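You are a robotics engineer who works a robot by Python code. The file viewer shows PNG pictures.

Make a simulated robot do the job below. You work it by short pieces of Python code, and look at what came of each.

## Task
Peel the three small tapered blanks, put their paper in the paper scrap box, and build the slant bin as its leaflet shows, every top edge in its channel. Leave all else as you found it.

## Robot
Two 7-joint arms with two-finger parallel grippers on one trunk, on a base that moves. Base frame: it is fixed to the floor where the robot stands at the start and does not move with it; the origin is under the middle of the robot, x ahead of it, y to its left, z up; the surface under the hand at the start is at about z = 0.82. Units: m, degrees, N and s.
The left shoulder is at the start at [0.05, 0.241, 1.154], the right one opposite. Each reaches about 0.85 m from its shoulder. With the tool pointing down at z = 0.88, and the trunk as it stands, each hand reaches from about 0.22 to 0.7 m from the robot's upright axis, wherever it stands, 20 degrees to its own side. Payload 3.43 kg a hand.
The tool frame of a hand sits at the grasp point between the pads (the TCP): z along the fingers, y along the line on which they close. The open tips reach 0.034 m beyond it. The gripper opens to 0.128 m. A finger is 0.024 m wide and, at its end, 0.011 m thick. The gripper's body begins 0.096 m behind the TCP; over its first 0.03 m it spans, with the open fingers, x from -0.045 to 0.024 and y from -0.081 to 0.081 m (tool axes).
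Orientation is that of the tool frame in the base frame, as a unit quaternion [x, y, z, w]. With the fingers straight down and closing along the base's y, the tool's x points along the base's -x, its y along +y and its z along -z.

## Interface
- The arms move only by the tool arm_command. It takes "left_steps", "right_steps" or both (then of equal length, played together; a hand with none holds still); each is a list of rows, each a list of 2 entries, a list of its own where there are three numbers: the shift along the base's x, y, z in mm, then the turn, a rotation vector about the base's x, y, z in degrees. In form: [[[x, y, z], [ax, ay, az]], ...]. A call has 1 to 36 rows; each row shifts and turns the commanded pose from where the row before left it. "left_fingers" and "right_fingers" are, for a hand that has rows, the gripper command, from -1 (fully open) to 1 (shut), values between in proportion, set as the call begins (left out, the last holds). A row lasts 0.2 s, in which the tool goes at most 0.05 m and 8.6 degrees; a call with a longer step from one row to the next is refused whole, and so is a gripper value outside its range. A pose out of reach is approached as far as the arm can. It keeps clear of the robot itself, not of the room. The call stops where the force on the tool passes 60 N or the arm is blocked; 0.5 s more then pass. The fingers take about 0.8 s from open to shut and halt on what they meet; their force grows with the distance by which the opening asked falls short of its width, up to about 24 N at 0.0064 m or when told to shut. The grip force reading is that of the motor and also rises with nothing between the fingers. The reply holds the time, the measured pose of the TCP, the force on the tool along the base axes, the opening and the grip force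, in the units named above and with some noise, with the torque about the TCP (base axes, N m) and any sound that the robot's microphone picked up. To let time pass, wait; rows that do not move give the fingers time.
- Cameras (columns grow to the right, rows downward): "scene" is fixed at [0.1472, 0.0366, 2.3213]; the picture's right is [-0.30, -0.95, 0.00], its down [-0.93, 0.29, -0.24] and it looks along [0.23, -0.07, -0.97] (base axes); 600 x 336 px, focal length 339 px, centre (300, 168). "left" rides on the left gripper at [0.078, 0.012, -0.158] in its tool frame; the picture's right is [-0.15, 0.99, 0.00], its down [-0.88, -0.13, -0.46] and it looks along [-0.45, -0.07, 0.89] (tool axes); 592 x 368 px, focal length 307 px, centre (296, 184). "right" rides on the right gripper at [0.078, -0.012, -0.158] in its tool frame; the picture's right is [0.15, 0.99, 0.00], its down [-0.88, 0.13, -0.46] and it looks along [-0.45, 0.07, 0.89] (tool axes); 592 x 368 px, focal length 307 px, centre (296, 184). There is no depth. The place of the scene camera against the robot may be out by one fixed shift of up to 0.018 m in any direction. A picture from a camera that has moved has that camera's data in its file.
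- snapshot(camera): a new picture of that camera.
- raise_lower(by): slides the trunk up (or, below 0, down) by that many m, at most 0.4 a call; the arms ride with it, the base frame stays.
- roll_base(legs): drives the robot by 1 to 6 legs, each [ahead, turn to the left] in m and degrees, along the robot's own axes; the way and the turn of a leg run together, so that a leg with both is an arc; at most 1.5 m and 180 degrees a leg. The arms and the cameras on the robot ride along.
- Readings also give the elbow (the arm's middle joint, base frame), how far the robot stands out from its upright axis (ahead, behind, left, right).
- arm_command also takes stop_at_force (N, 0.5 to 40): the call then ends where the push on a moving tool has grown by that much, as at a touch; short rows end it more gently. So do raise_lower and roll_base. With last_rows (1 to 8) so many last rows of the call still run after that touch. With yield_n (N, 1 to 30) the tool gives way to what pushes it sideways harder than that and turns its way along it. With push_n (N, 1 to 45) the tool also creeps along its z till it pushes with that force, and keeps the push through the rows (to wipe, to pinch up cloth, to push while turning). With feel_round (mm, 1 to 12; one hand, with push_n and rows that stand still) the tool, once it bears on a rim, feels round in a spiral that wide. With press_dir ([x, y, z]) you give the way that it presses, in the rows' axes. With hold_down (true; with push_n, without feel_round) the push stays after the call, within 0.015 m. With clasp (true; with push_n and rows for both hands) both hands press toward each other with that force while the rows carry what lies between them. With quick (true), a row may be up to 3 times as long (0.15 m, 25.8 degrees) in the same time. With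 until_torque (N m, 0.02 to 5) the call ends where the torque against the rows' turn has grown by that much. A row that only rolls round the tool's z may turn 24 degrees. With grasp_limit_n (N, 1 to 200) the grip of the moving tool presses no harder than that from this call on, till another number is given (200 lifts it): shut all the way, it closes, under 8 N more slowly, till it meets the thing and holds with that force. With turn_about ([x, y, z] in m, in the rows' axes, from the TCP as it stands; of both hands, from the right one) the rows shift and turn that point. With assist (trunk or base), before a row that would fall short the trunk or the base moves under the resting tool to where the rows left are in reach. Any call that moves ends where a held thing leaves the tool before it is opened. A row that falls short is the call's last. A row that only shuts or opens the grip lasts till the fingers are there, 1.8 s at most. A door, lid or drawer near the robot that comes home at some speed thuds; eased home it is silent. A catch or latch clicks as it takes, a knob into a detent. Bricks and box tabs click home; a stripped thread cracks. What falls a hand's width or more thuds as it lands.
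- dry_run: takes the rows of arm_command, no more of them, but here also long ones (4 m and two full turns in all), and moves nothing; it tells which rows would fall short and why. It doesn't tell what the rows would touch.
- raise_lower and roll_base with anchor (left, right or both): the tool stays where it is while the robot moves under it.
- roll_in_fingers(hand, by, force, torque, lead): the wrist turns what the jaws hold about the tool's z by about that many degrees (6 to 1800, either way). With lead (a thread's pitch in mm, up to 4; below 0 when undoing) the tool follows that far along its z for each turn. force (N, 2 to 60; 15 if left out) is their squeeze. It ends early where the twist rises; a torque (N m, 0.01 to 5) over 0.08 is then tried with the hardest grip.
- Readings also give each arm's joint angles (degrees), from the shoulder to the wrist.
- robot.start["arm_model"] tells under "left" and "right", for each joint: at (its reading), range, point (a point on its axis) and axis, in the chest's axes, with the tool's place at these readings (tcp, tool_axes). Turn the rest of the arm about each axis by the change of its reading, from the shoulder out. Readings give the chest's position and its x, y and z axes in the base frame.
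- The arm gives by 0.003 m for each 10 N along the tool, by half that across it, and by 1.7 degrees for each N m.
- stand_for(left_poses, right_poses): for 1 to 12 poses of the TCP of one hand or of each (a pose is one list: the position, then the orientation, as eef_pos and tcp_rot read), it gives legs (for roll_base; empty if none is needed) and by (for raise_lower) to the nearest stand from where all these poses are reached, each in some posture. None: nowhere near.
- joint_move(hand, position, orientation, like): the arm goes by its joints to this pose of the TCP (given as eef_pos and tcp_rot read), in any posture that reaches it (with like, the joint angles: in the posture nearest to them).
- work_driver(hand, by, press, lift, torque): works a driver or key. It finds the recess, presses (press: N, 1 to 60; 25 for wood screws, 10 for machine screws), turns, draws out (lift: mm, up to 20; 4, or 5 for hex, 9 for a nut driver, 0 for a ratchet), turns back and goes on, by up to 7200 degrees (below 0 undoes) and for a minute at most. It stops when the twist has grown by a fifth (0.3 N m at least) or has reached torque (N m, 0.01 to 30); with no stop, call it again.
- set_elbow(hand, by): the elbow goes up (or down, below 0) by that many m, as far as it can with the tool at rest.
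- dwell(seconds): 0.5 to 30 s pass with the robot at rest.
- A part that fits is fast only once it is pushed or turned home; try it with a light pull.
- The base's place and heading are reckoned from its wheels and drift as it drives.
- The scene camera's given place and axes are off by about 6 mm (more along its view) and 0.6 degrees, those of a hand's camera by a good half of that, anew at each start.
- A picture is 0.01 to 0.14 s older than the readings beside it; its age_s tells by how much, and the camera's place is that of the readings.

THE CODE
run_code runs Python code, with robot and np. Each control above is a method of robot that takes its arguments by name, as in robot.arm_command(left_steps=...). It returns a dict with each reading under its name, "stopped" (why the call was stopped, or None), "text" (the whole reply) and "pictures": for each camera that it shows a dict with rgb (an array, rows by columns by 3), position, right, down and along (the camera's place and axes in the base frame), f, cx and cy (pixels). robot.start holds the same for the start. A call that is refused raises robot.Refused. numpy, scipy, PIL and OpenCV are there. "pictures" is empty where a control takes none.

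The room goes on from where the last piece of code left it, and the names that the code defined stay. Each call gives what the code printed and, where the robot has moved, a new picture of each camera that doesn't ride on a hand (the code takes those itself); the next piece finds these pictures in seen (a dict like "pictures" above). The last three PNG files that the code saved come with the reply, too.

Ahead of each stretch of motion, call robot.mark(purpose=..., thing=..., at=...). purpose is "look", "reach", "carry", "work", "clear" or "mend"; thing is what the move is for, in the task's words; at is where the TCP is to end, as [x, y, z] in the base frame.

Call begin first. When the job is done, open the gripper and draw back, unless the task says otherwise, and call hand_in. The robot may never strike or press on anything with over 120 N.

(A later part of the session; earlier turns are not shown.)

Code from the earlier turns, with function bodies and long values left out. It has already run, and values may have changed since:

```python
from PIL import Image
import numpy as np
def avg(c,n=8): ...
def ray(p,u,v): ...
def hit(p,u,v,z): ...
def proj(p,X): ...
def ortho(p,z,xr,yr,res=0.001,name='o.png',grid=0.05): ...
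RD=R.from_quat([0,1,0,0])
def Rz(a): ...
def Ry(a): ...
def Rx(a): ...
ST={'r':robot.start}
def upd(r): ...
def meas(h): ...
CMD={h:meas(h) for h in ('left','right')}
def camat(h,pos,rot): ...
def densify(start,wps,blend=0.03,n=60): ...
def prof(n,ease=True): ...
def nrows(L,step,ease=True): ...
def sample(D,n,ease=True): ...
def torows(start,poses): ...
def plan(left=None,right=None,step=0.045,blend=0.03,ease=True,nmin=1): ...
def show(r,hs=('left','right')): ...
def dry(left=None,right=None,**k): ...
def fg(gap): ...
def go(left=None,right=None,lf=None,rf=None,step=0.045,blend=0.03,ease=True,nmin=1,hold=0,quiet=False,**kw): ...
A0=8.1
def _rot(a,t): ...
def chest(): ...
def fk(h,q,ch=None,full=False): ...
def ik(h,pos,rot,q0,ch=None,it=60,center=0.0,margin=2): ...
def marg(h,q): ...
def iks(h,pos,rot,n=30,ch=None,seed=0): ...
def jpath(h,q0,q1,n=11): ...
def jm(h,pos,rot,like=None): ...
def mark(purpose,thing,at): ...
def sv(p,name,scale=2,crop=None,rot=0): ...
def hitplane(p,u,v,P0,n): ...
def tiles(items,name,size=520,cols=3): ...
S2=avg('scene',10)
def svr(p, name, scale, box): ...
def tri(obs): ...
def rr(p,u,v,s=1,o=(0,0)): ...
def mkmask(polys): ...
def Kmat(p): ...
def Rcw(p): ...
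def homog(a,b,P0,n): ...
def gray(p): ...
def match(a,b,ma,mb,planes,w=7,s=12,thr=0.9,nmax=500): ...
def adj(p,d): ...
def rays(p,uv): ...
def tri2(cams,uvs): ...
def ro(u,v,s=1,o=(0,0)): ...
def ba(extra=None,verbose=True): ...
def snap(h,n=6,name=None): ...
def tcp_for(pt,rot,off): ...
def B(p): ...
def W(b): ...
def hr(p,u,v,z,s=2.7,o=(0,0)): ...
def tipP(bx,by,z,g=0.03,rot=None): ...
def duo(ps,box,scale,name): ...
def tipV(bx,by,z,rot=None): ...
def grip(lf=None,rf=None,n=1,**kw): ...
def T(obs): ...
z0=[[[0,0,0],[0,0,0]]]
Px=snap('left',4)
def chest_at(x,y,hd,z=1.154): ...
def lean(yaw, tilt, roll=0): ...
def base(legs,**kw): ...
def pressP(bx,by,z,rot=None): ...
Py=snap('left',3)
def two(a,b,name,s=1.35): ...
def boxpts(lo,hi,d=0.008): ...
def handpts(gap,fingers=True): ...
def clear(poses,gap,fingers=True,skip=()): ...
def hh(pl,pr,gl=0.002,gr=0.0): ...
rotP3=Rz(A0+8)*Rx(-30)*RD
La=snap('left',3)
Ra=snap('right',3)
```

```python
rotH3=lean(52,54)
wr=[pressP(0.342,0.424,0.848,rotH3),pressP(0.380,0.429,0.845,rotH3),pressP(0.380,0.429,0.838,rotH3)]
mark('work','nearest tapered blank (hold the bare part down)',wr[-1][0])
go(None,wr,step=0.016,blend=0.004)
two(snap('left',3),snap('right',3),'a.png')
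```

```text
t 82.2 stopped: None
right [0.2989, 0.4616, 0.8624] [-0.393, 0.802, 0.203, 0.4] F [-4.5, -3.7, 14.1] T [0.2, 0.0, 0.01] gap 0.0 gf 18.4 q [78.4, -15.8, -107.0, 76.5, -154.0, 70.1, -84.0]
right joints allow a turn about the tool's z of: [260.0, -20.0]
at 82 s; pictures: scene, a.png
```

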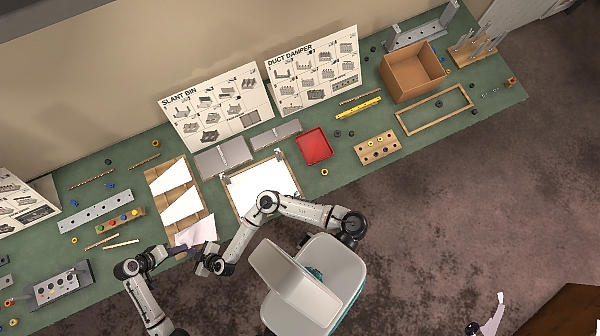

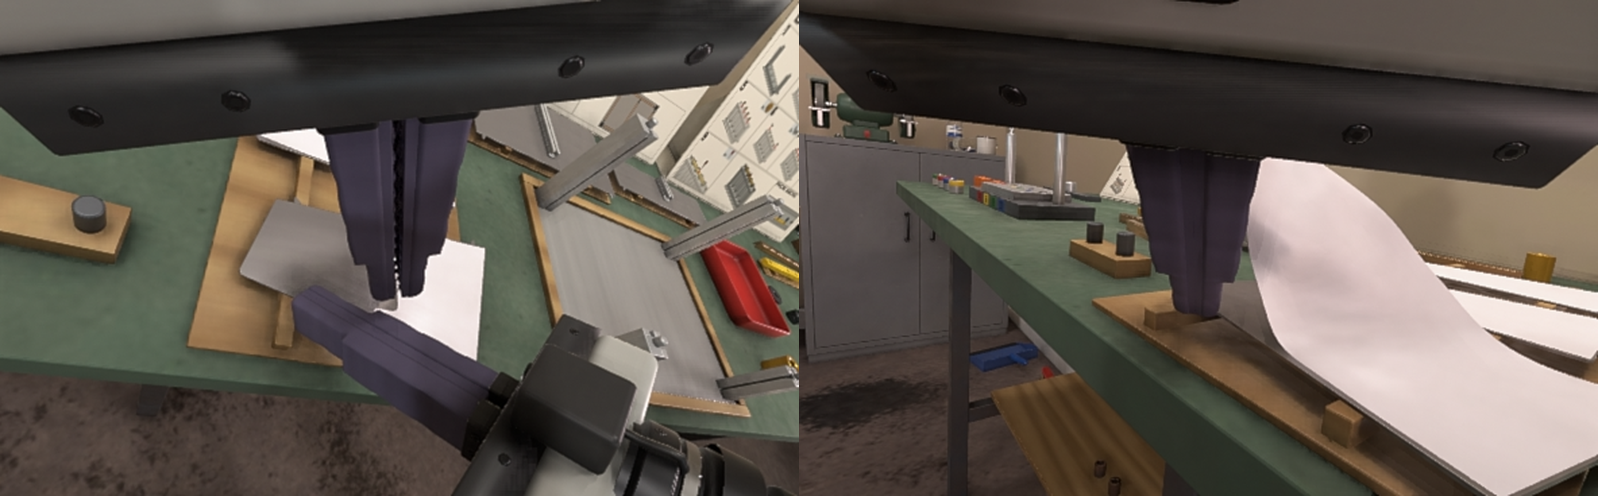

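```python
def rel(h,d,n=3,rv=(0,0,0),**kw):
    rows=[[[float(x)*1000*w for x in d],[float(x)*w for x in rv]] for w in np.diff(np.concatenate([[0],prof(n)])).tolist()]
    r=upd(robot.arm_command(**{h+'_steps':rows},**kw)); CMD[h]=meas(h); show(r,[h]); return r
mark('mend','nearest tapered blank (hold the bare part down)',pressP(0.40,0.425,0.836,rotH3)[0])
rel('right',[0,0,0.014])
La=snap('left',3); Ra=snap('right',3); two(La,Ra,'a.png')
p,r=meas('right'); print('right tip',B(p+r.apply([0.012,0,0.034])))
```

```text
t 83.3 stopped: None
right [0.3029, 0.4617, 0.8694] [-0.393, 0.805, 0.198, 0.398] F [0.3, -0.5, 0.1] T [0.01, 0.02, -0.01] gap 0.0 gf 18.9 q [79.5, -15.7, -106.2, 76.6, -152.3, 70.6, -85.1]
right joints allow a turn about the tool's z of: [270.0, -30.0]
right tip [0.379  0.4283 0.8393]
at 84 s; pictures: scene, a.png
```

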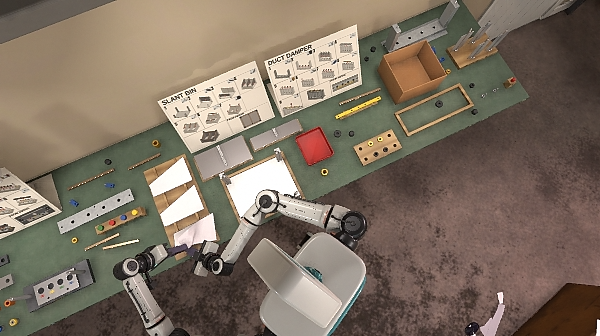

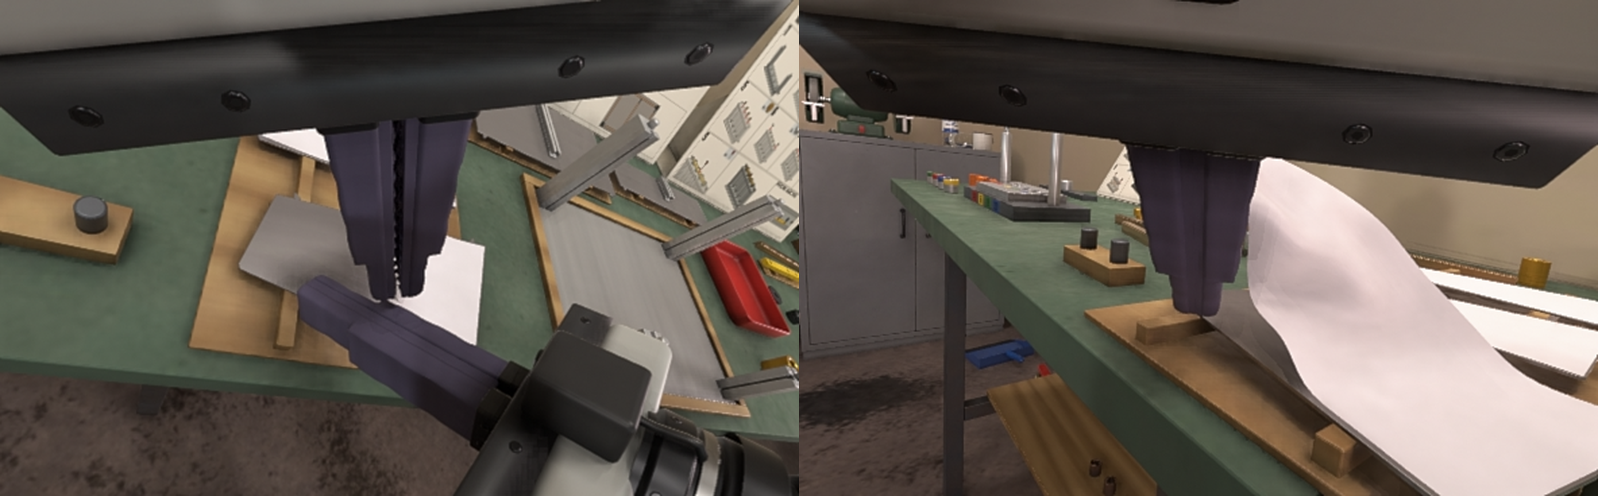

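```python
print([hr(La,u,v,0.836,1.35)[:2].round(3).tolist() for u,v in ((239,268),(274,196),(297,294),(485,246))])
wr=[pressP(0.385,0.436,0.843,rotH3),pressP(0.404,0.441,0.843,rotH3),pressP(0.404,0.441,0.838,rotH3)]
wl=[tipP(0.374,0.404,0.914,0,rotP3)]
print([hh(wl[0],b) for b in wr]); dry(wl,wr,step=0.008,blend=0.003)
go(wl,wr,step=0.008,blend=0.003)
La=snap('left',3); Ra=snap('right',3); two(La,Ra,'a.png')
```

```text
[[0.401, 0.476], [0.459, 0.463], [0.391, 0.44], [0.473, 0.275]]
[0.008, 0.001, 0.003]
6 every row is in reach
t 85.2 stopped: None
left [0.3078, 0.4714, 0.9434] [-0.138, 0.956, -0.258, 0.035] F [2.3, 1.7, 0.0] T [0.03, -0.09, 0.03] gap 0.0016 gf 23.4 q [69.6, 39.8, -54.7, 72.2, 98.2, -100.1, 12.9]
right [0.3244, 0.4787, 0.8671] [-0.392, 0.8, 0.201, 0.407] F [-1.8, -1.3, -0.4] T [0.09, -0.08, -0.02] gap 0.0 gf 19.6 q [79.3, -16.0, -106.9, 71.4, -152.9, 66.2, -86.5]
left joints allow a turn about the tool's z of: [180.0, -160.0]
right joints allow a turn about the tool's z of: [270.0, -20.0]
at 85 s; pictures: scene, a.png
```

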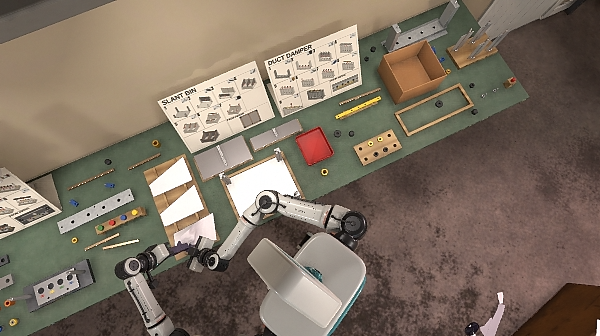

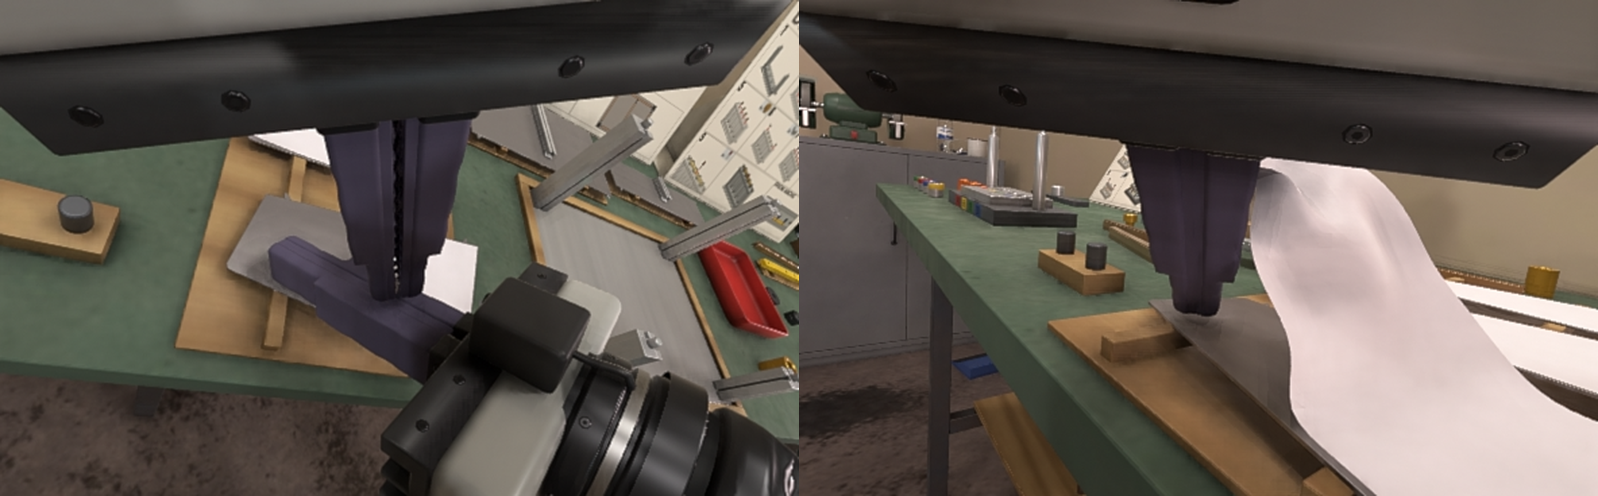

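```python
mark('work','paper of the nearest tapered blank',tipP(0.45,0.27,1.04,0)[0])
r=upd(robot.arm_command(right_steps=z0*4,push_n=32,press_dir=[0,0,-1],hold_down=True)); show(r); CMD['right']=meas('right')
rotP4=Rz(A0-4)*Ry(5)*Rx(-25)*RD
wl=[tipP(0.395,0.395,0.920,0,rotP3),tipP(0.425,0.365,0.928,0,rotP4)]
wl2=[tipP(0.445,0.32,0.962,0,rotP4),tipP(0.45,0.28,1.0,0,rotP4),tipP(0.45,0.27,1.04,0,rotP4)]
print([hh(a,CMD['right']) for a in plan(wl+wl2,step=0.02)[0]['left']])
go(wl,step=0.012,blend=0.008)
La=snap('left',3); Ra=snap('right',3); two(La,Ra,'a.png')
```

```text
t 86.2 stopped: None
left [0.3079, 0.4676, 0.9422] [-0.137, 0.956, -0.257, 0.036] F [0.6, 0.1, -1.3] T [-0.02, -0.04, -0.02] gap 0.0016 gf 24.2 q [69.5, 39.7, -54.7, 72.2, 98.3, -100.1, 12.9]
right [0.3265, 0.4794, 0.8637] [-0.388, 0.793, 0.208, 0.421] F [-0.9, 0.1, 30.2] T [0.5, -0.42, -0.03] gap 0.0 gf 19.0 q [78.2, -16.5, -108.1, 70.2, -155.8, 65.5, -84.7]
right joints allow a turn about the tool's z of: [260.0, 0.0]
[0.01, 0.015, 0.021, 0.026, 0.024, 0.017, 0.017, 0.022, 0.031, 0.045, 0.057, 0.07, 0.081, 0.087]
t 88.8 stopped: None
left [0.3686, 0.4349, 0.96] [-0.044, 0.975, -0.216, -0.035] F [-0.7, 1.0, 0.3] T [0.02, 0.01, -0.02] gap 0.0016 gf 23.9 q [80.6, 19.8, -61.5, 49.3, 92.0, -108.7, 2.2]
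left joints allow a turn about the tool's z of: [170.0, -170.0]
at 89 s; pictures: scene, a.png
```

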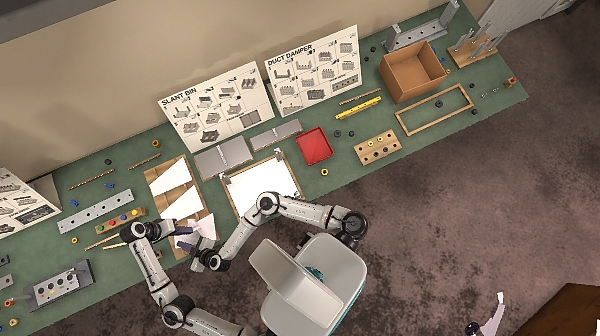

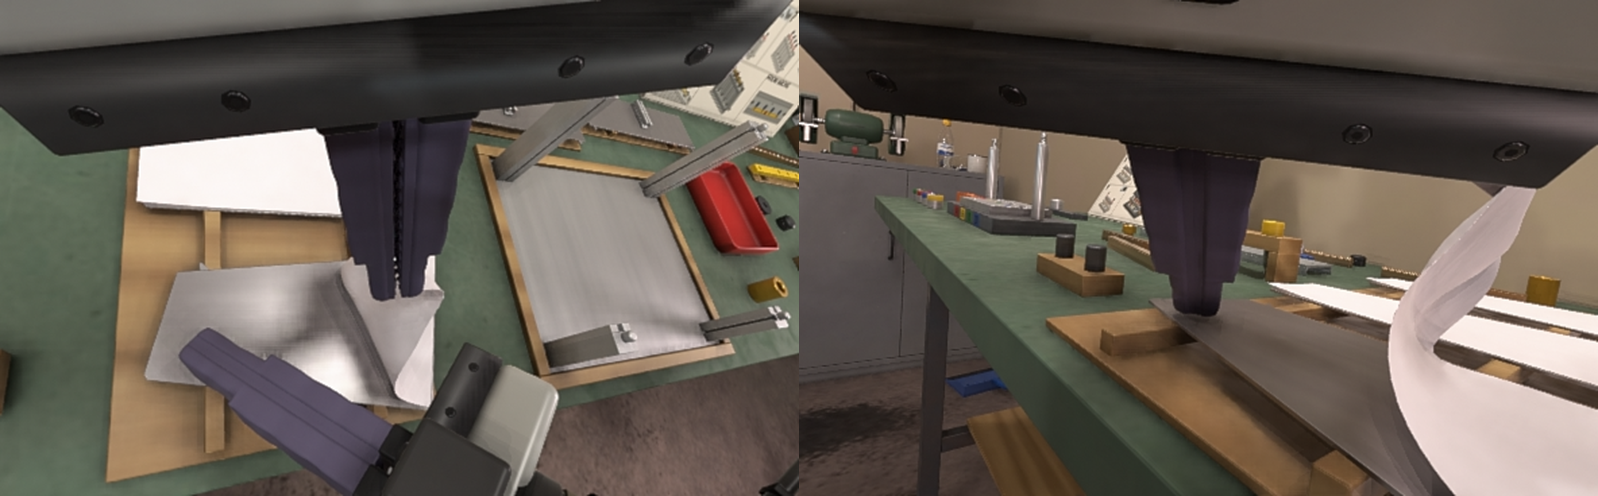

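```python
r=go(wl2[:1],step=0.012,hold=2,quiet=True); print(r['left_contact_force'],r['left_finger_gap'])
two(snap('left',2),snap('right',2),'b.png')
r=go([tipP(0.448,0.295,0.985,0,rotP4)],step=0.010,hold=2,quiet=True); print(r['left_contact_force'],r['left_finger_gap'])
two(snap('left',2),snap('right',2),'a.png')
```

```text
[-0.4, 0.5, -0.6] 0.0016
[-0.1, 0.5, -0.8] 0.0016
at 93 s; pictures: scene, b.png, a.png
```

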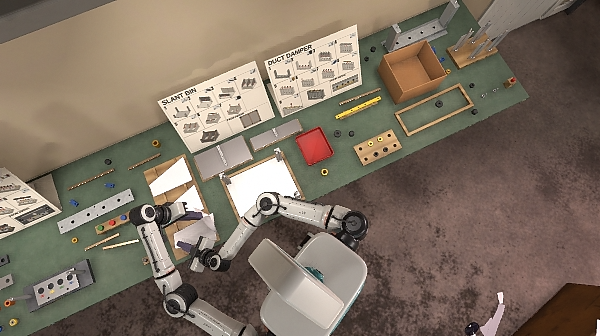

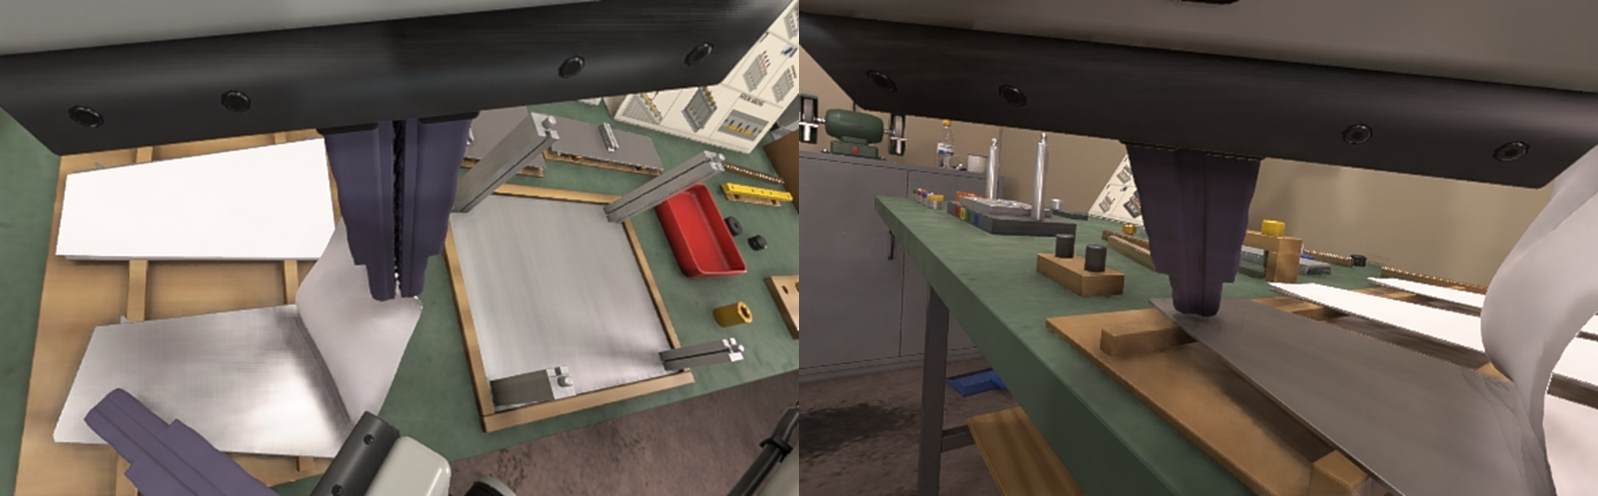

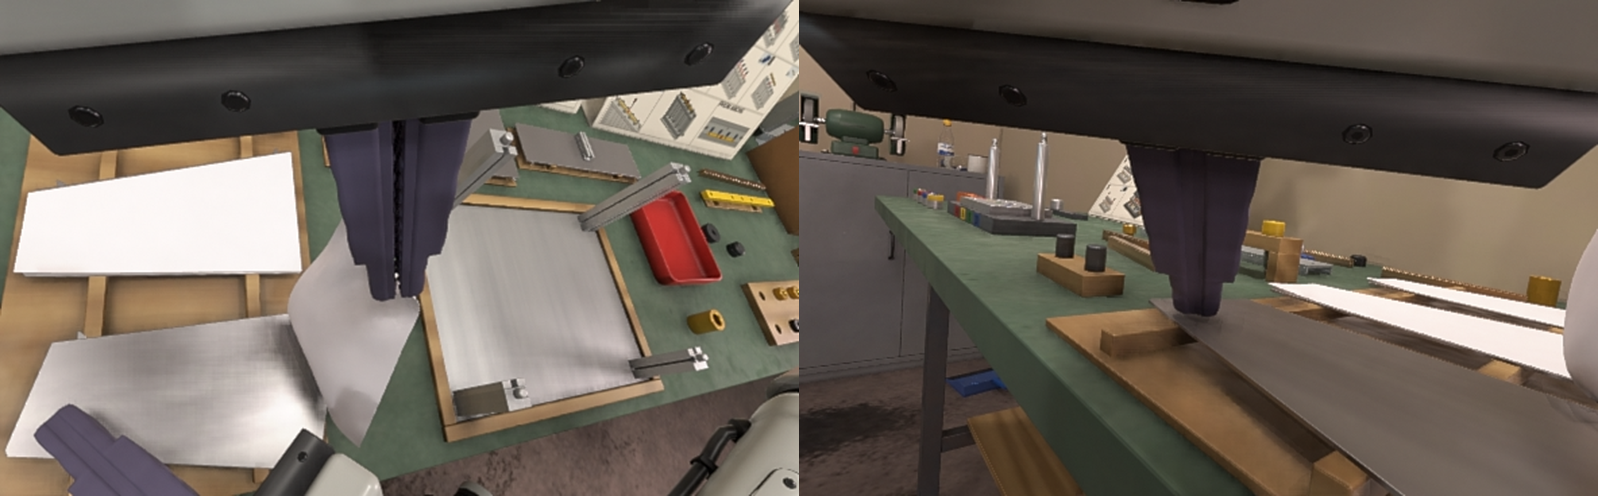

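```python
r=go([tipP(0.45,0.285,1.02,0,rotP4),tipP(0.44,0.285,1.065,0,rotP4)],step=0.014,quiet=True); print(r['left_contact_force'],r['left_finger_gap'],r['right_contact_force'])
La=snap('left',3); two(La,snap('right',2),'a.png')
```

```text
[0.2, 0.0, 0.1] 0.0016 [-0.3, 0.1, 31.9]
at 96 s; pictures: scene, a.png
```

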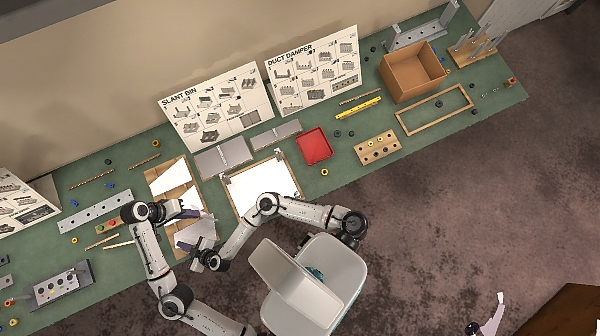

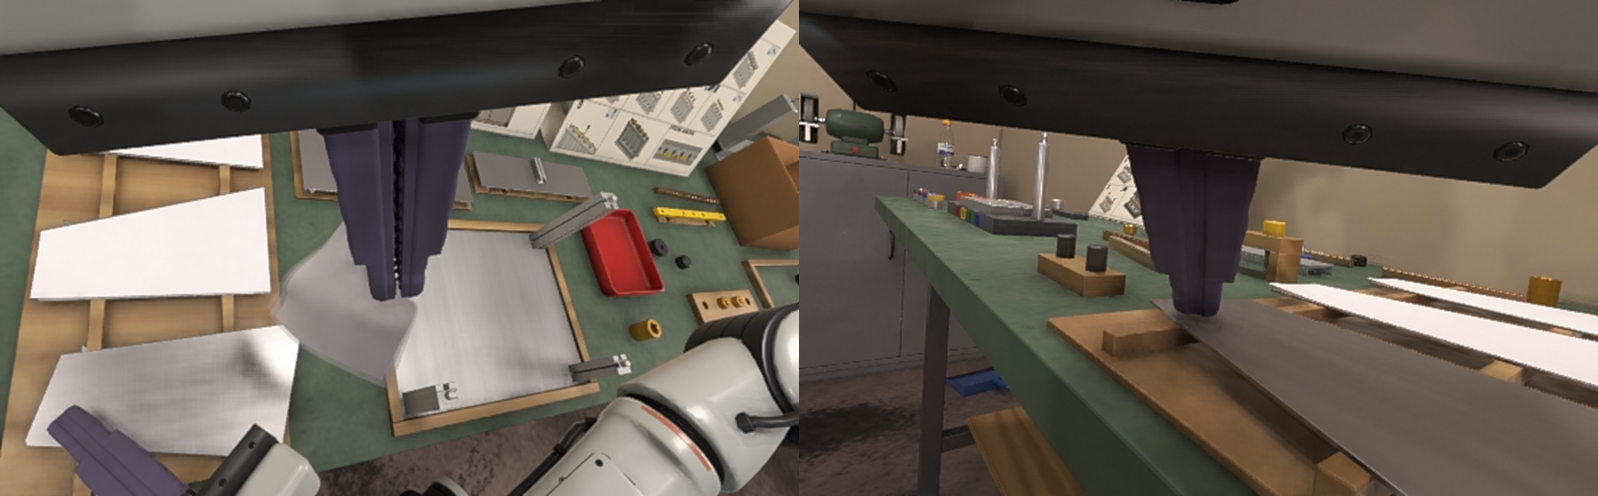

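```python
print('feet',[hr(Py,u,v,0,1.35)[:2].round(2).tolist() for u,v in ((135,423),(160,420),(478,396),(645,382))], hr(Px,635,645,0,4,(200,130)))
Ra=snap('right',3)
print('far leg foot', hr(Ra,935-799,496,0,1.35))
sv(Py,'a.png',2.7,(0,0,592,120),180)
S3=avg('scene',6)
# box corners in the scene picture
oc=lambda c,r_:np.array([1.2-r_*0.0008,-0.2-c*0.0008,0.82])
cp=S2['position']
bot=[oc(507,665),oc(484,425),oc(793,638)]; top=[oc(581,607),oc(556,338),oc(880,578),oc(853,314)]
print('bottom',[B(b).round(3) for b in bot])
for z in (0.93,0.95,0.97): print(z,[B(cp+(t-cp)*(z-cp[2])/(0.82-cp[2])).round(3).tolist() for t in top])
print('A corners',[hr(La,u,v,0.835,1.35)[:2].round(3).tolist() for u,v in ((27,445),(62,354),(298,325),(283,460))])
```

```text
feet [[0.45, 0.52], [0.45, 0.47], [0.44, -0.38], [0.44, -1.31]] [ 0.4472 -0.396   0.    ]
far leg foot [0.4995 1.5108 0.    ]
bottom [array([ 0.576, -0.694,  0.82 ]), array([ 0.769, -0.703,  0.82 ]), array([ 0.565, -0.923,  0.82 ])]
0.93 [[0.58, -0.702, 0.93], [0.78, -0.712, 0.93], [0.57, -0.925, 0.93], [0.766, -0.932, 0.93]]
0.95 [[0.574, -0.692, 0.95], [0.771, -0.701, 0.95], [0.564, -0.911, 0.95], [0.757, -0.919, 0.95]]
0.97 [[0.567, -0.681, 0.97], [0.762, -0.691, 0.97], [0.558, -0.898, 0.97], [0.749, -0.905, 0.97]]
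A corners [[0.401, 0.473], [0.463, 0.459], [0.471, 0.277], [0.356, 0.3]]
at 97 s; pictures: a.png
```

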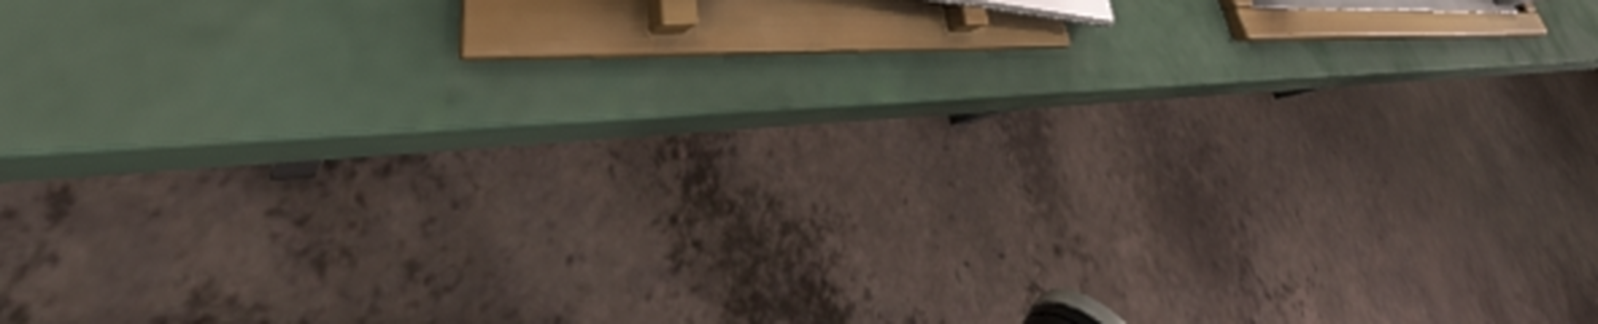

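```python
def rb(x,y,z):
    X,Y,H=ST['r']['robot x, y, heading']; return np.array([X,Y,0])+Rz(H).apply([x,y,z])
def hd(): return ST['r']['robot x, y, heading'][2]
def sync(*hs):
    for h in hs or CMD: CMD[h]=meas(h)
pr,rr_=CMD['right']; CMD['right']=(pr-[0,0,0.008],rr_)
wr=[(pr+[0,0,0.025],rr_),(pr+rr_.apply([0,0,-0.07])+[0,0,0.05],lean(55,45)),(rb(0.40,-0.08,1.06),lean(hd()+20,25))]
wl=[(np.array([0.38,0.42,1.17]),Rz(25)*Ry(-15)*Rx(-15)*RD),(rb(0.50,0.24,1.20),lean(hd()+5,35))]
Pz,n=plan(wl,wr); print([hh(a,b) for a,b in zip(Pz['left'],Pz['right'])],clear(Pz['right'],0)); dry(wl,wr)
```

```text
[0.092, 0.075, 0.073, 0.081, 0.105, 0.121, 0.131, 0.139, 0.158, 0.177, 0.19] {'bench': 0.028}
11 every row is in reach
at 97 s; pictures: scene
```

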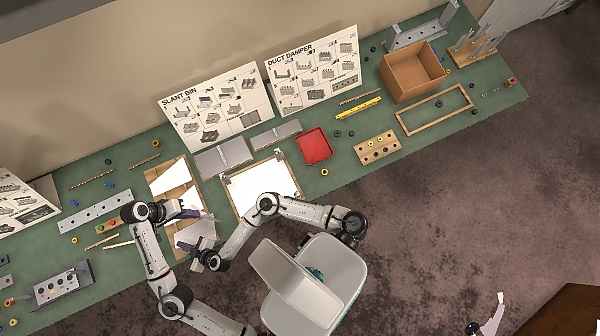

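```python
BOX=W([0.673,-0.827,0.82])
mark('carry','paper of the first blank',BOX+[0,0,0.12])
go(wl,wr,blend=0.015); sync()
base([[0,-75]])
R1=snap('right',4); L6=snap('left',2)
base([[0.0,-15],[0.32,-30]])
L7=snap('left',3); two(R1,L7,'a.png')
```

```text
t 100.5 stopped: None
left [0.2717, 0.4852, 1.1973] [-0.325, 0.897, 0.099, 0.283] F [0.2, 0.2, -0.1] T [0.02, -0.01, -0.04] gap 0.0016 gf 23.6 q [110.3, 49.8, -69.9, 108.0, 82.3, -103.3, 59.9]
right [0.3709, 0.1636, 1.049] [-0.451, 0.87, 0.09, 0.177] F [0.6, -0.3, -1.1] T [0.02, -0.03, 0.01] gap 0.0 gf 18.7 q [99.2, 34.9, -76.8, 126.1, -94.7, 93.4, -109.0]
left joints allow a turn about the tool's z of: [230.0, -110.0]
right joints allow a turn about the tool's z of: [280.0, -60.0]
base [-0.0005, 0.0003, -39.5] stands out [0.53, 0.28, 0.535, 0.466] chest [-0.0002, -0.0, 1.1601]
t 104.2 stopped: None
left [0.5409, -0.1306, 1.1964] [0.283, 0.911, -0.092, 0.284] F [-0.6, -0.1, -0.6] T [-0.03, -0.02, 0.04] gap 0.0016 gf 23.9 q [110.2, 49.8, -69.9, 108.0, 82.3, -103.4, 59.9]
right [0.2563, -0.3129, 1.0487] [0.167, 0.966, -0.035, 0.195] F [0.3, 0.1, -0.1] T [-0.03, 0.03, -0.02] gap 0.0 gf 18.9 q [99.2, 34.9, -76.8, 126.1, -94.7, 93.4, -109.0]
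base [0.1104, -0.3, -84.1] stands out [0.53, 0.28, 0.535, 0.466] chest [0.1129, -0.3007, 1.1599]
t 108.0 stopped: None
left [0.4058, -0.7729, 1.1971] [0.608, 0.736, -0.193, 0.228] F [-0.4, 0.2, 0.4] T [0.0, 0.02, 0.0] gap 0.0016 gf 24.3 q [110.2, 49.9, -69.8, 108.0, 82.3, -103.5, 59.8]
right [0.0771, -0.7042, 1.0487] [0.521, 0.831, -0.106, 0.166] F [-0.8, -0.6, 0.7] T [0.0, 0.01, 0.0] gap 0.0 gf 19.1 q [99.2, 34.9, -76.8, 126.1, -94.7, 93.4, -109.0]
at 108 s; pictures: scene, a.png
```

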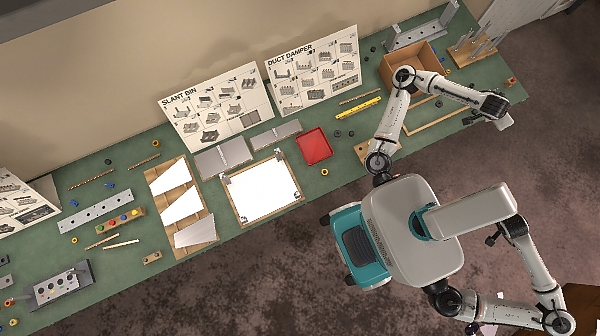

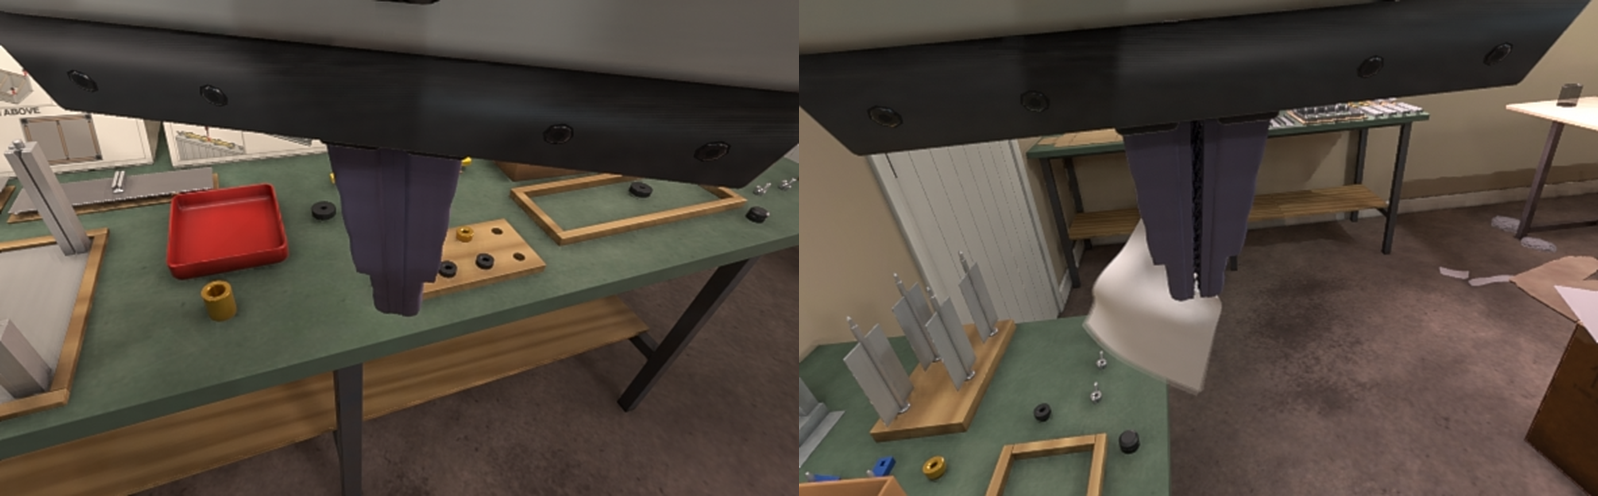

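```python
S4=avg('scene',8); R2=snap('right',6); L7=snap('left',6)
Wd=Image.new('RGB',(1600,1100))
Wd.paste(Image.fromarray(S3['rgb']).crop((460,256,600,336)).resize((840,480),Image.LANCZOS),(0,0))
Wd.paste(Image.fromarray(L7['rgb'][::-1,::-1].copy()).crop((442,150,592,368)).resize((750,1090),Image.LANCZOS),(850,0))
Wd.paste(Image.fromarray(R2['rgb'][::-1,::-1].copy()).resize((840,522),Image.LANCZOS),(0,500))
Wd.save('a.png')
print(hit(S3,565,284,0.0),hit(S3,565,284,0.4),hit(S3,515,335,0.0))
```

```text
[-0.5563 -1.5496  0.    ] [-0.4351 -1.2763  0.4   ] [-0.7359 -1.1036  0.    ]
at 109 s; pictures: a.png
```

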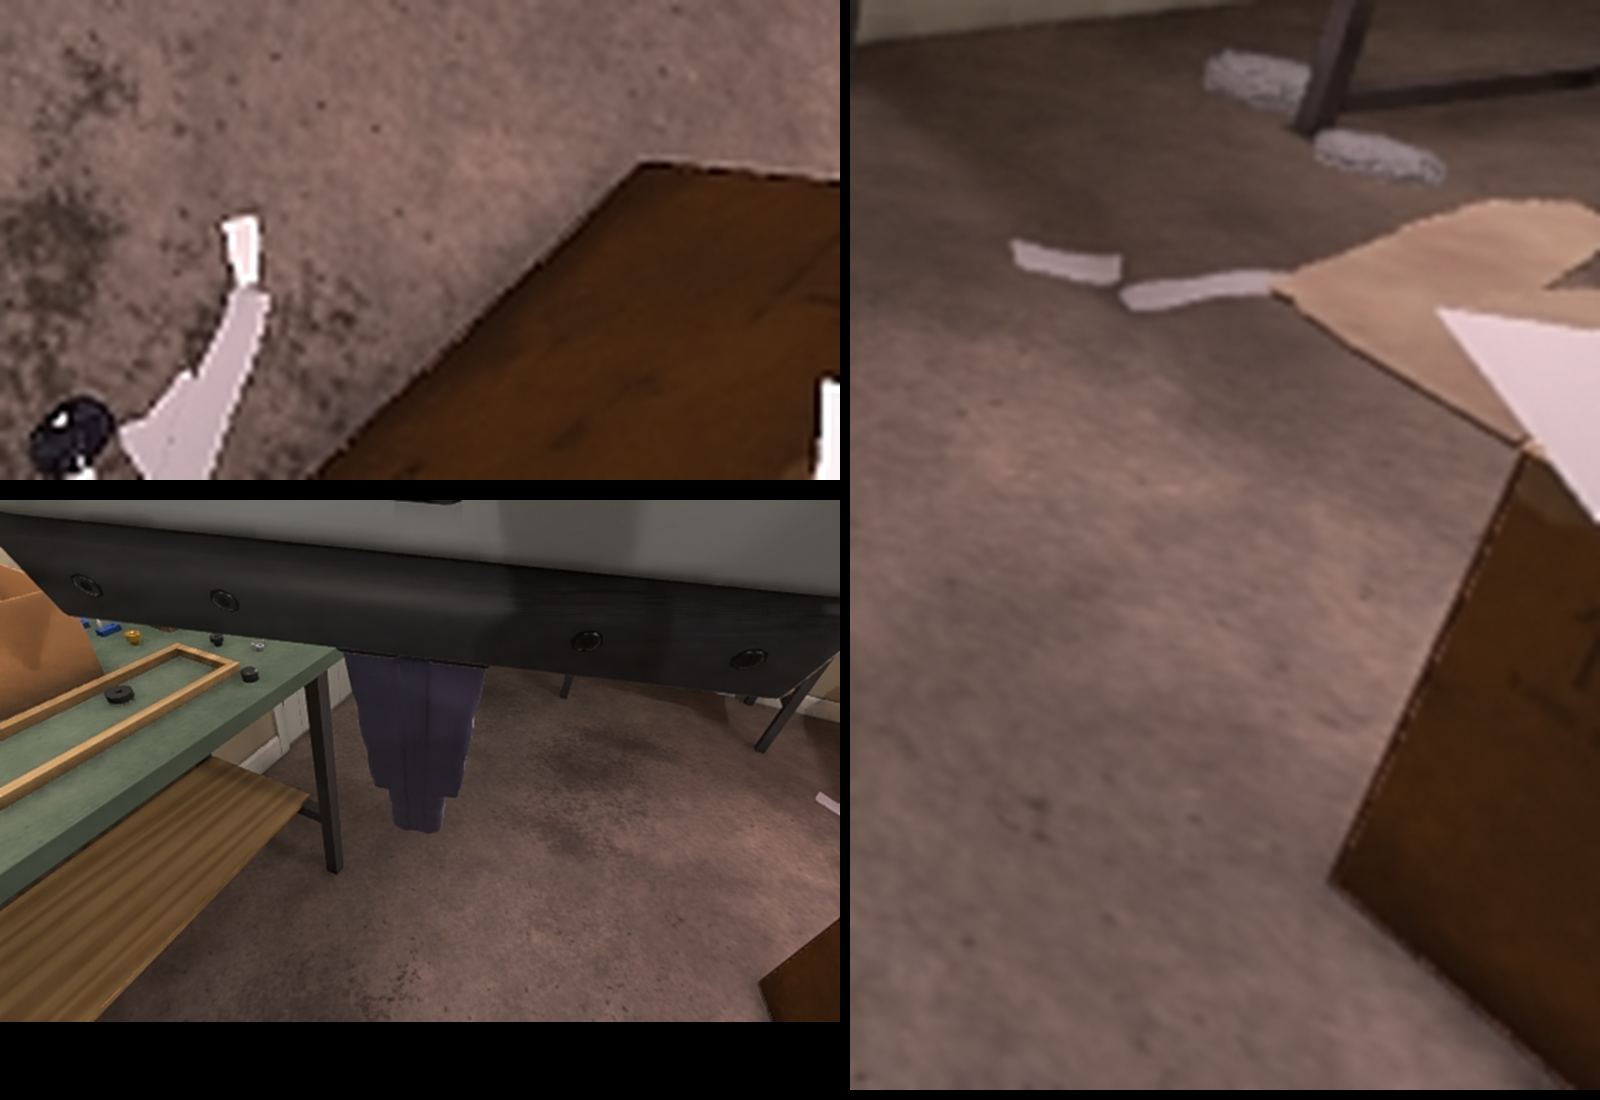

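```python
sync()
rotB=Rz(A0-90)*Rx(18)*Ry(-8)*RD
def tipB(bx,by,z,rot=None): return (tcp_for(W([bx,by,z]),rot or rotB,[0,0,0.034]),rot or rotB)
wl=[tipB(0.63,-0.785,1.15)]
wr=[(rb(0.40,-0.16,1.10),lean(-128,42))]
dry(wl,wr)
mark('carry','paper of the first blank',wl[0][0])
go(wl,wr); sync()
L8=snap('left',3); R3=snap('right',6); sv(L8,'a.png',1.6,None,180); sv(R3,'b.png',2.5,None,180)
```

```text
11 every row is in reach
t 112.1 stopped: None
left [0.7241, -0.6864, 1.1814] [0.655, 0.736, 0.073, 0.154] F [-0.1, 0.2, 0.4] T [-0.02, 0.02, 0.02] gap 0.0016 gf 23.9 q [129.3, 65.9, -97.1, 73.7, 76.5, -115.8, -0.4]
right [-0.0082, -0.7132, 1.1008] [0.838, 0.41, -0.324, 0.157] F [-0.4, 0.9, 0.3] T [0.0, -0.06, 0.0] gap 0.0 gf 18.7 q [135.9, 22.1, -107.4, 123.4, -82.5, 100.6, -45.8]
left joints allow a turn about the tool's z of: [170.0, -170.0]
right joints allow a turn about the tool's z of: [220.0, -120.0]
at 112 s; pictures: scene, a.png, b.png
```

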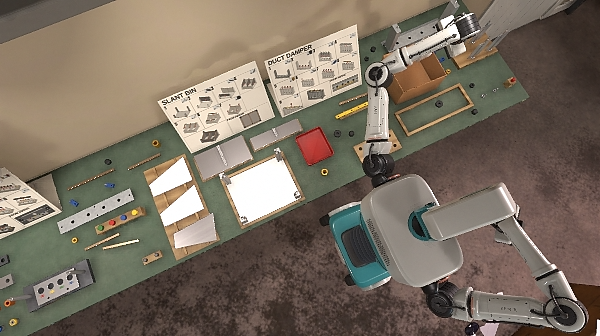

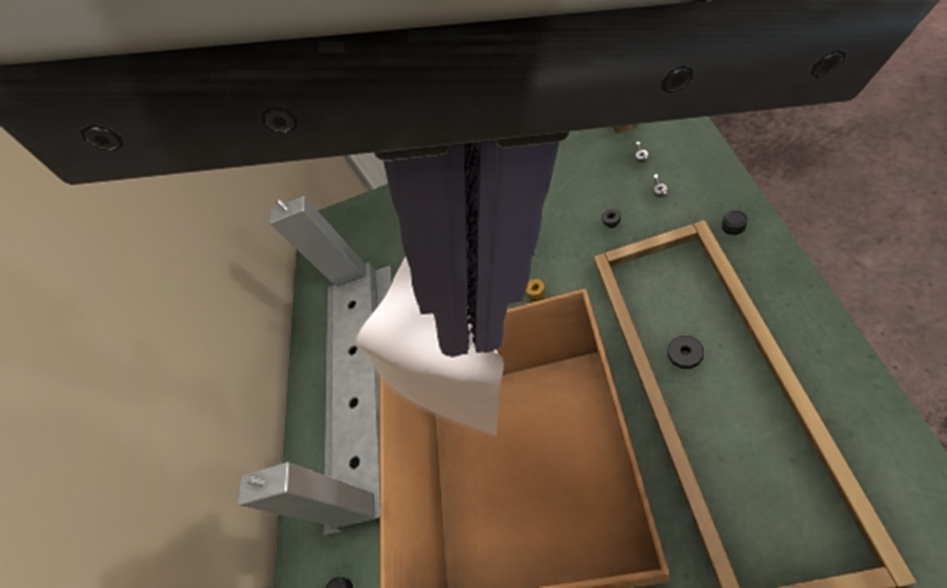

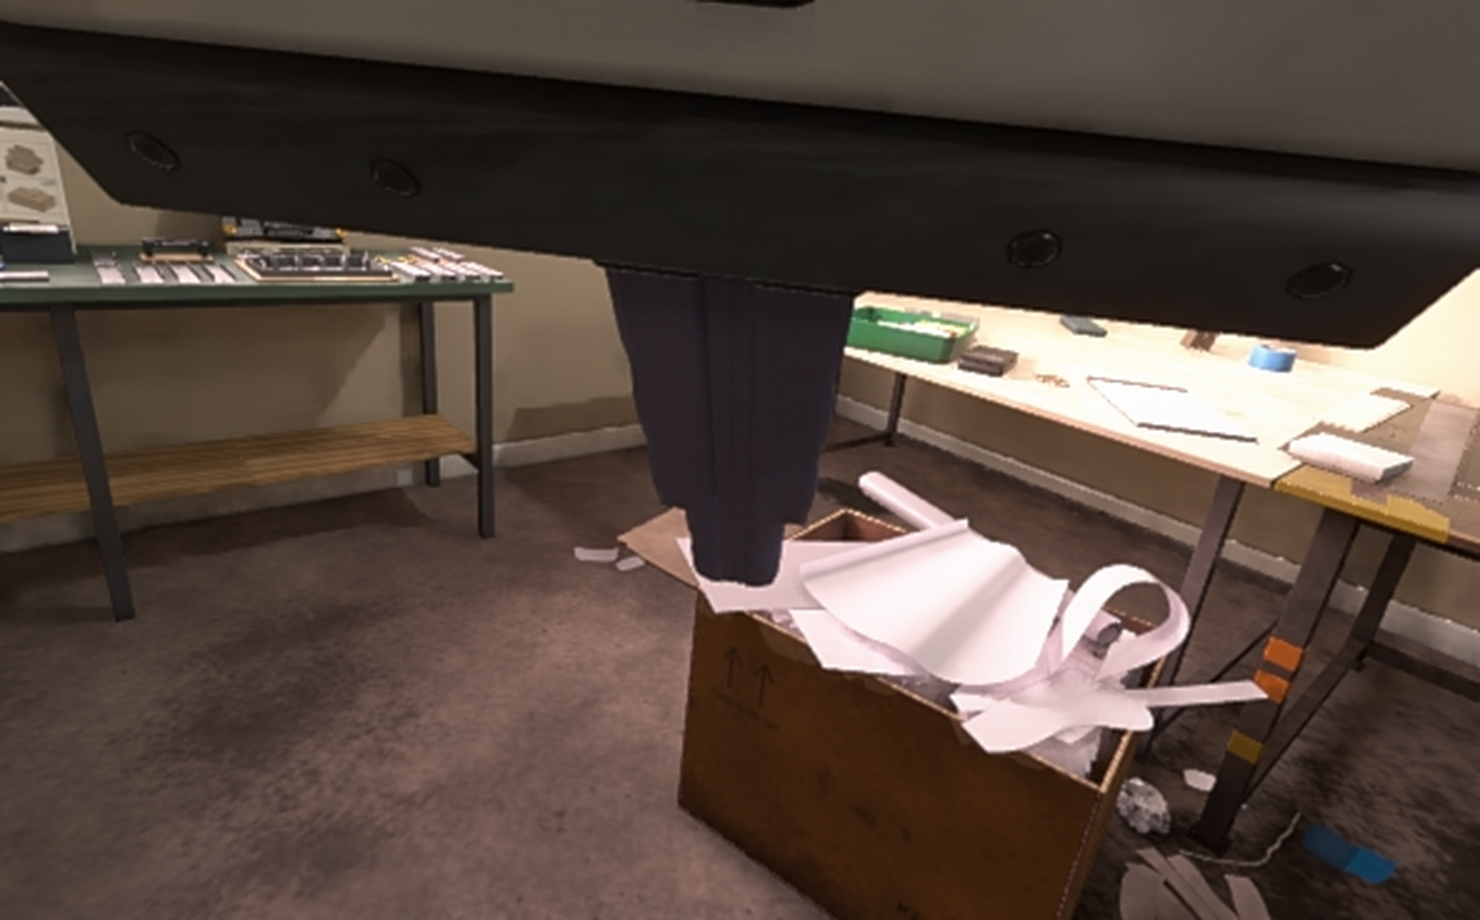

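```python
print('rim',[hr(L8,u,v,0.94,1.6)[:2].round(3).tolist() for u,v in ((585,291),(668,575),(381,380),(381,580))],'floor',[hr(L8,u,v,0.823,1.6)[:2].round(3).tolist() for u,v in ((597,353),(437,420),(444,585))])
p,r=meas('left'); tip=p+r.apply([0,0,0.034]); print('tip',B(tip))
def onsphere(cam,u,v,c,rad):
    d=ray(cam,u,v); o=cam['position']-c; b=o@d; disc=b*b-(o@o-rad*rad); return cam['position']+d*(-b+np.sqrt(max(disc,0)))
print(B(onsphere(L8,*ro(497,435,1.6),tip,0.165)),B(onsphere(L8,*ro(358,345,1.6),tip,0.195)))
print('black things',[hr(L8,u,v,0.833,1.6)[:2].round(3).tolist() for u,v in ((735,218),(611,216),(685,350),(340,585))])
```

```text
rim [[0.571, -0.92], [0.58, -0.697], [0.775, -0.893], [0.783, -0.729]] floor [[0.576, -0.913], [0.766, -0.888], [0.778, -0.728]]
tip [ 0.6306 -0.7863  1.1494]
[ 0.663 -0.797  0.988] [ 0.7498 -0.88    1.0268]
black things [[0.386, -1.019], [0.508, -1.079], [0.493, -0.885], [0.882, -0.746]]
at 112 s; pictures: none, as the robot has not moved
```

```python
rotB0=Rz(A0-90)*Rx(6)*Ry(-6)*RD
wl=[tipB(0.615,-0.772,1.07),tipB(0.625,-0.772,0.98,rotB0),tipB(0.637,-0.772,0.895,rotB0)]
mark('carry','paper of the first blank',wl[-1][0])
go(wl,step=0.035,quiet=True)
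L9=snap('left',2)
mark('clear','paper of the first blank',tipB(0.62,-0.76,1.05)[0])
grip(lf=fg(0.04))
go([tipB(0.637,-0.772,0.97,rotB0),tipB(0.60,-0.76,1.06)],quiet=True)
L10=snap('left',3); two(L9,L10,'a.png')
```

```text
t 116.0 stopped: None
left [0.7363, -0.6702, 0.9289] [0.653, 0.754, 0.005, 0.074] F [-0.1, 0.1, -0.3] T [-0.04, 0.01, -0.03] gap 0.0396 gf 0.1 q [104.8, 82.9, -105.0, 85.2, 85.4, -84.3, 4.7]
left joints allow a turn about the tool's z of: [170.0, -160.0]
at 118 s; pictures: scene, a.png
```

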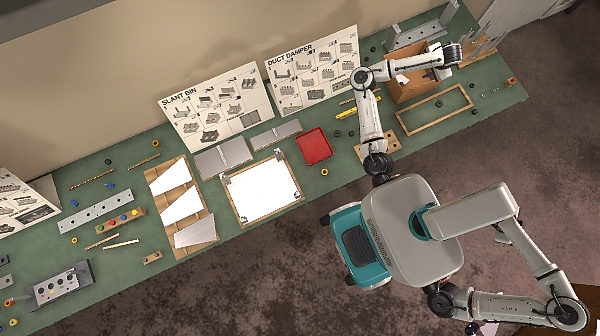

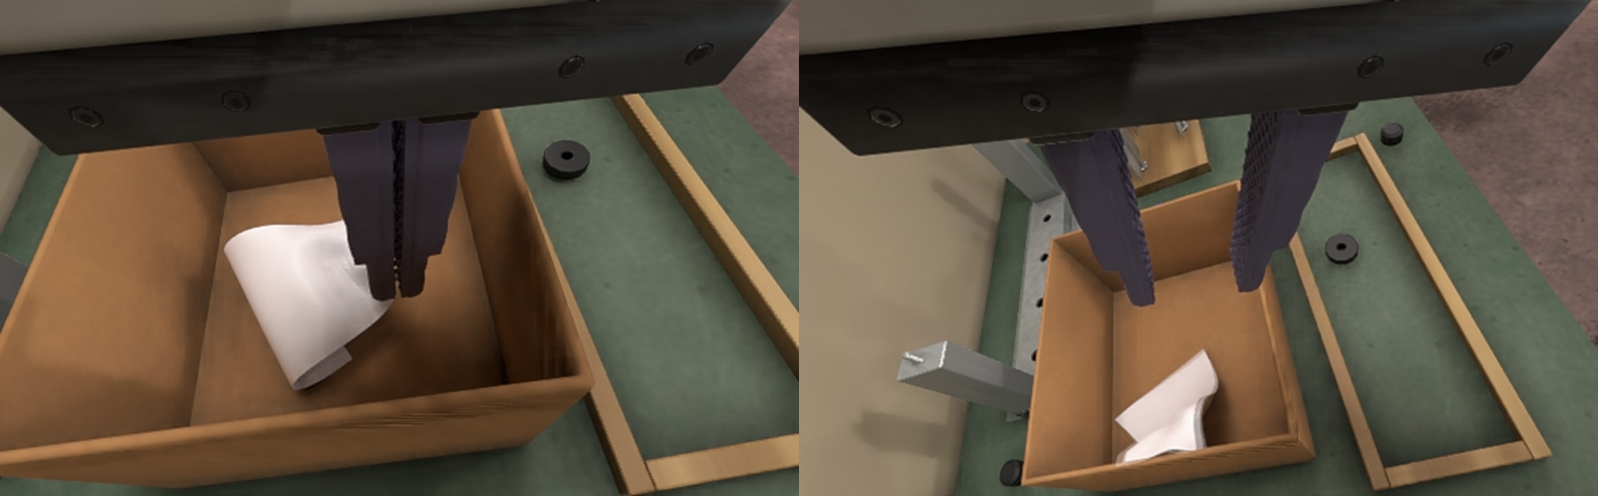

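```python
sync()
wl=[(rb(0.46,0.42,1.10),Rz(hd())*Rx(-10)*Ry(-8)*RD),(rb(0.44,0.22,1.05),Rz(hd()-8)*Rx(-22)*RD)]
wr=[(rb(0.37,-0.06,1.05),lean(hd()+5,35))]
Pz,n=plan(wl,wr); print(min(hh(a,b,0.03) for a,b in zip(Pz['left'],Pz['right']))); dry(wl,wr)
mark('reach','paper of the middle tapered blank',W([0.512,0.49,0.89]))
go(wl,wr,lf=fg(0.03),quiet=True); sync()
base([[-0.61,0],[0,102]])
L11=snap('left',4); R4=snap('right',4); two(L11,R4,'a.png')
```

```text
0.179
10 every row is in reach
base [0.0491, 0.3129, 16.7] stands out [0.502, 0.28, 0.556, 0.422] chest [0.0497, 0.3143, 1.1574]
t 128.9 stopped: None
left [0.408, 0.6517, 1.0497] [-0.075, 0.979, -0.189, 0.014] F [-0.1, 0.0, 0.6] T [0.02, -0.02, 0.02] gap 0.0295 gf 0.0 q [107.9, 57.8, -93.1, 100.2, 119.3, -87.3, 36.4]
right [0.4231, 0.3618, 1.0474] [-0.18, 0.937, 0.056, 0.295] F [-0.6, 0.6, 0.4] T [0.0, 0.0, -0.02] gap 0.0 gf 18.5 q [127.1, 26.0, -100.7, 136.4, -96.7, 79.2, -73.3]
at 129 s; pictures: scene, a.png
```

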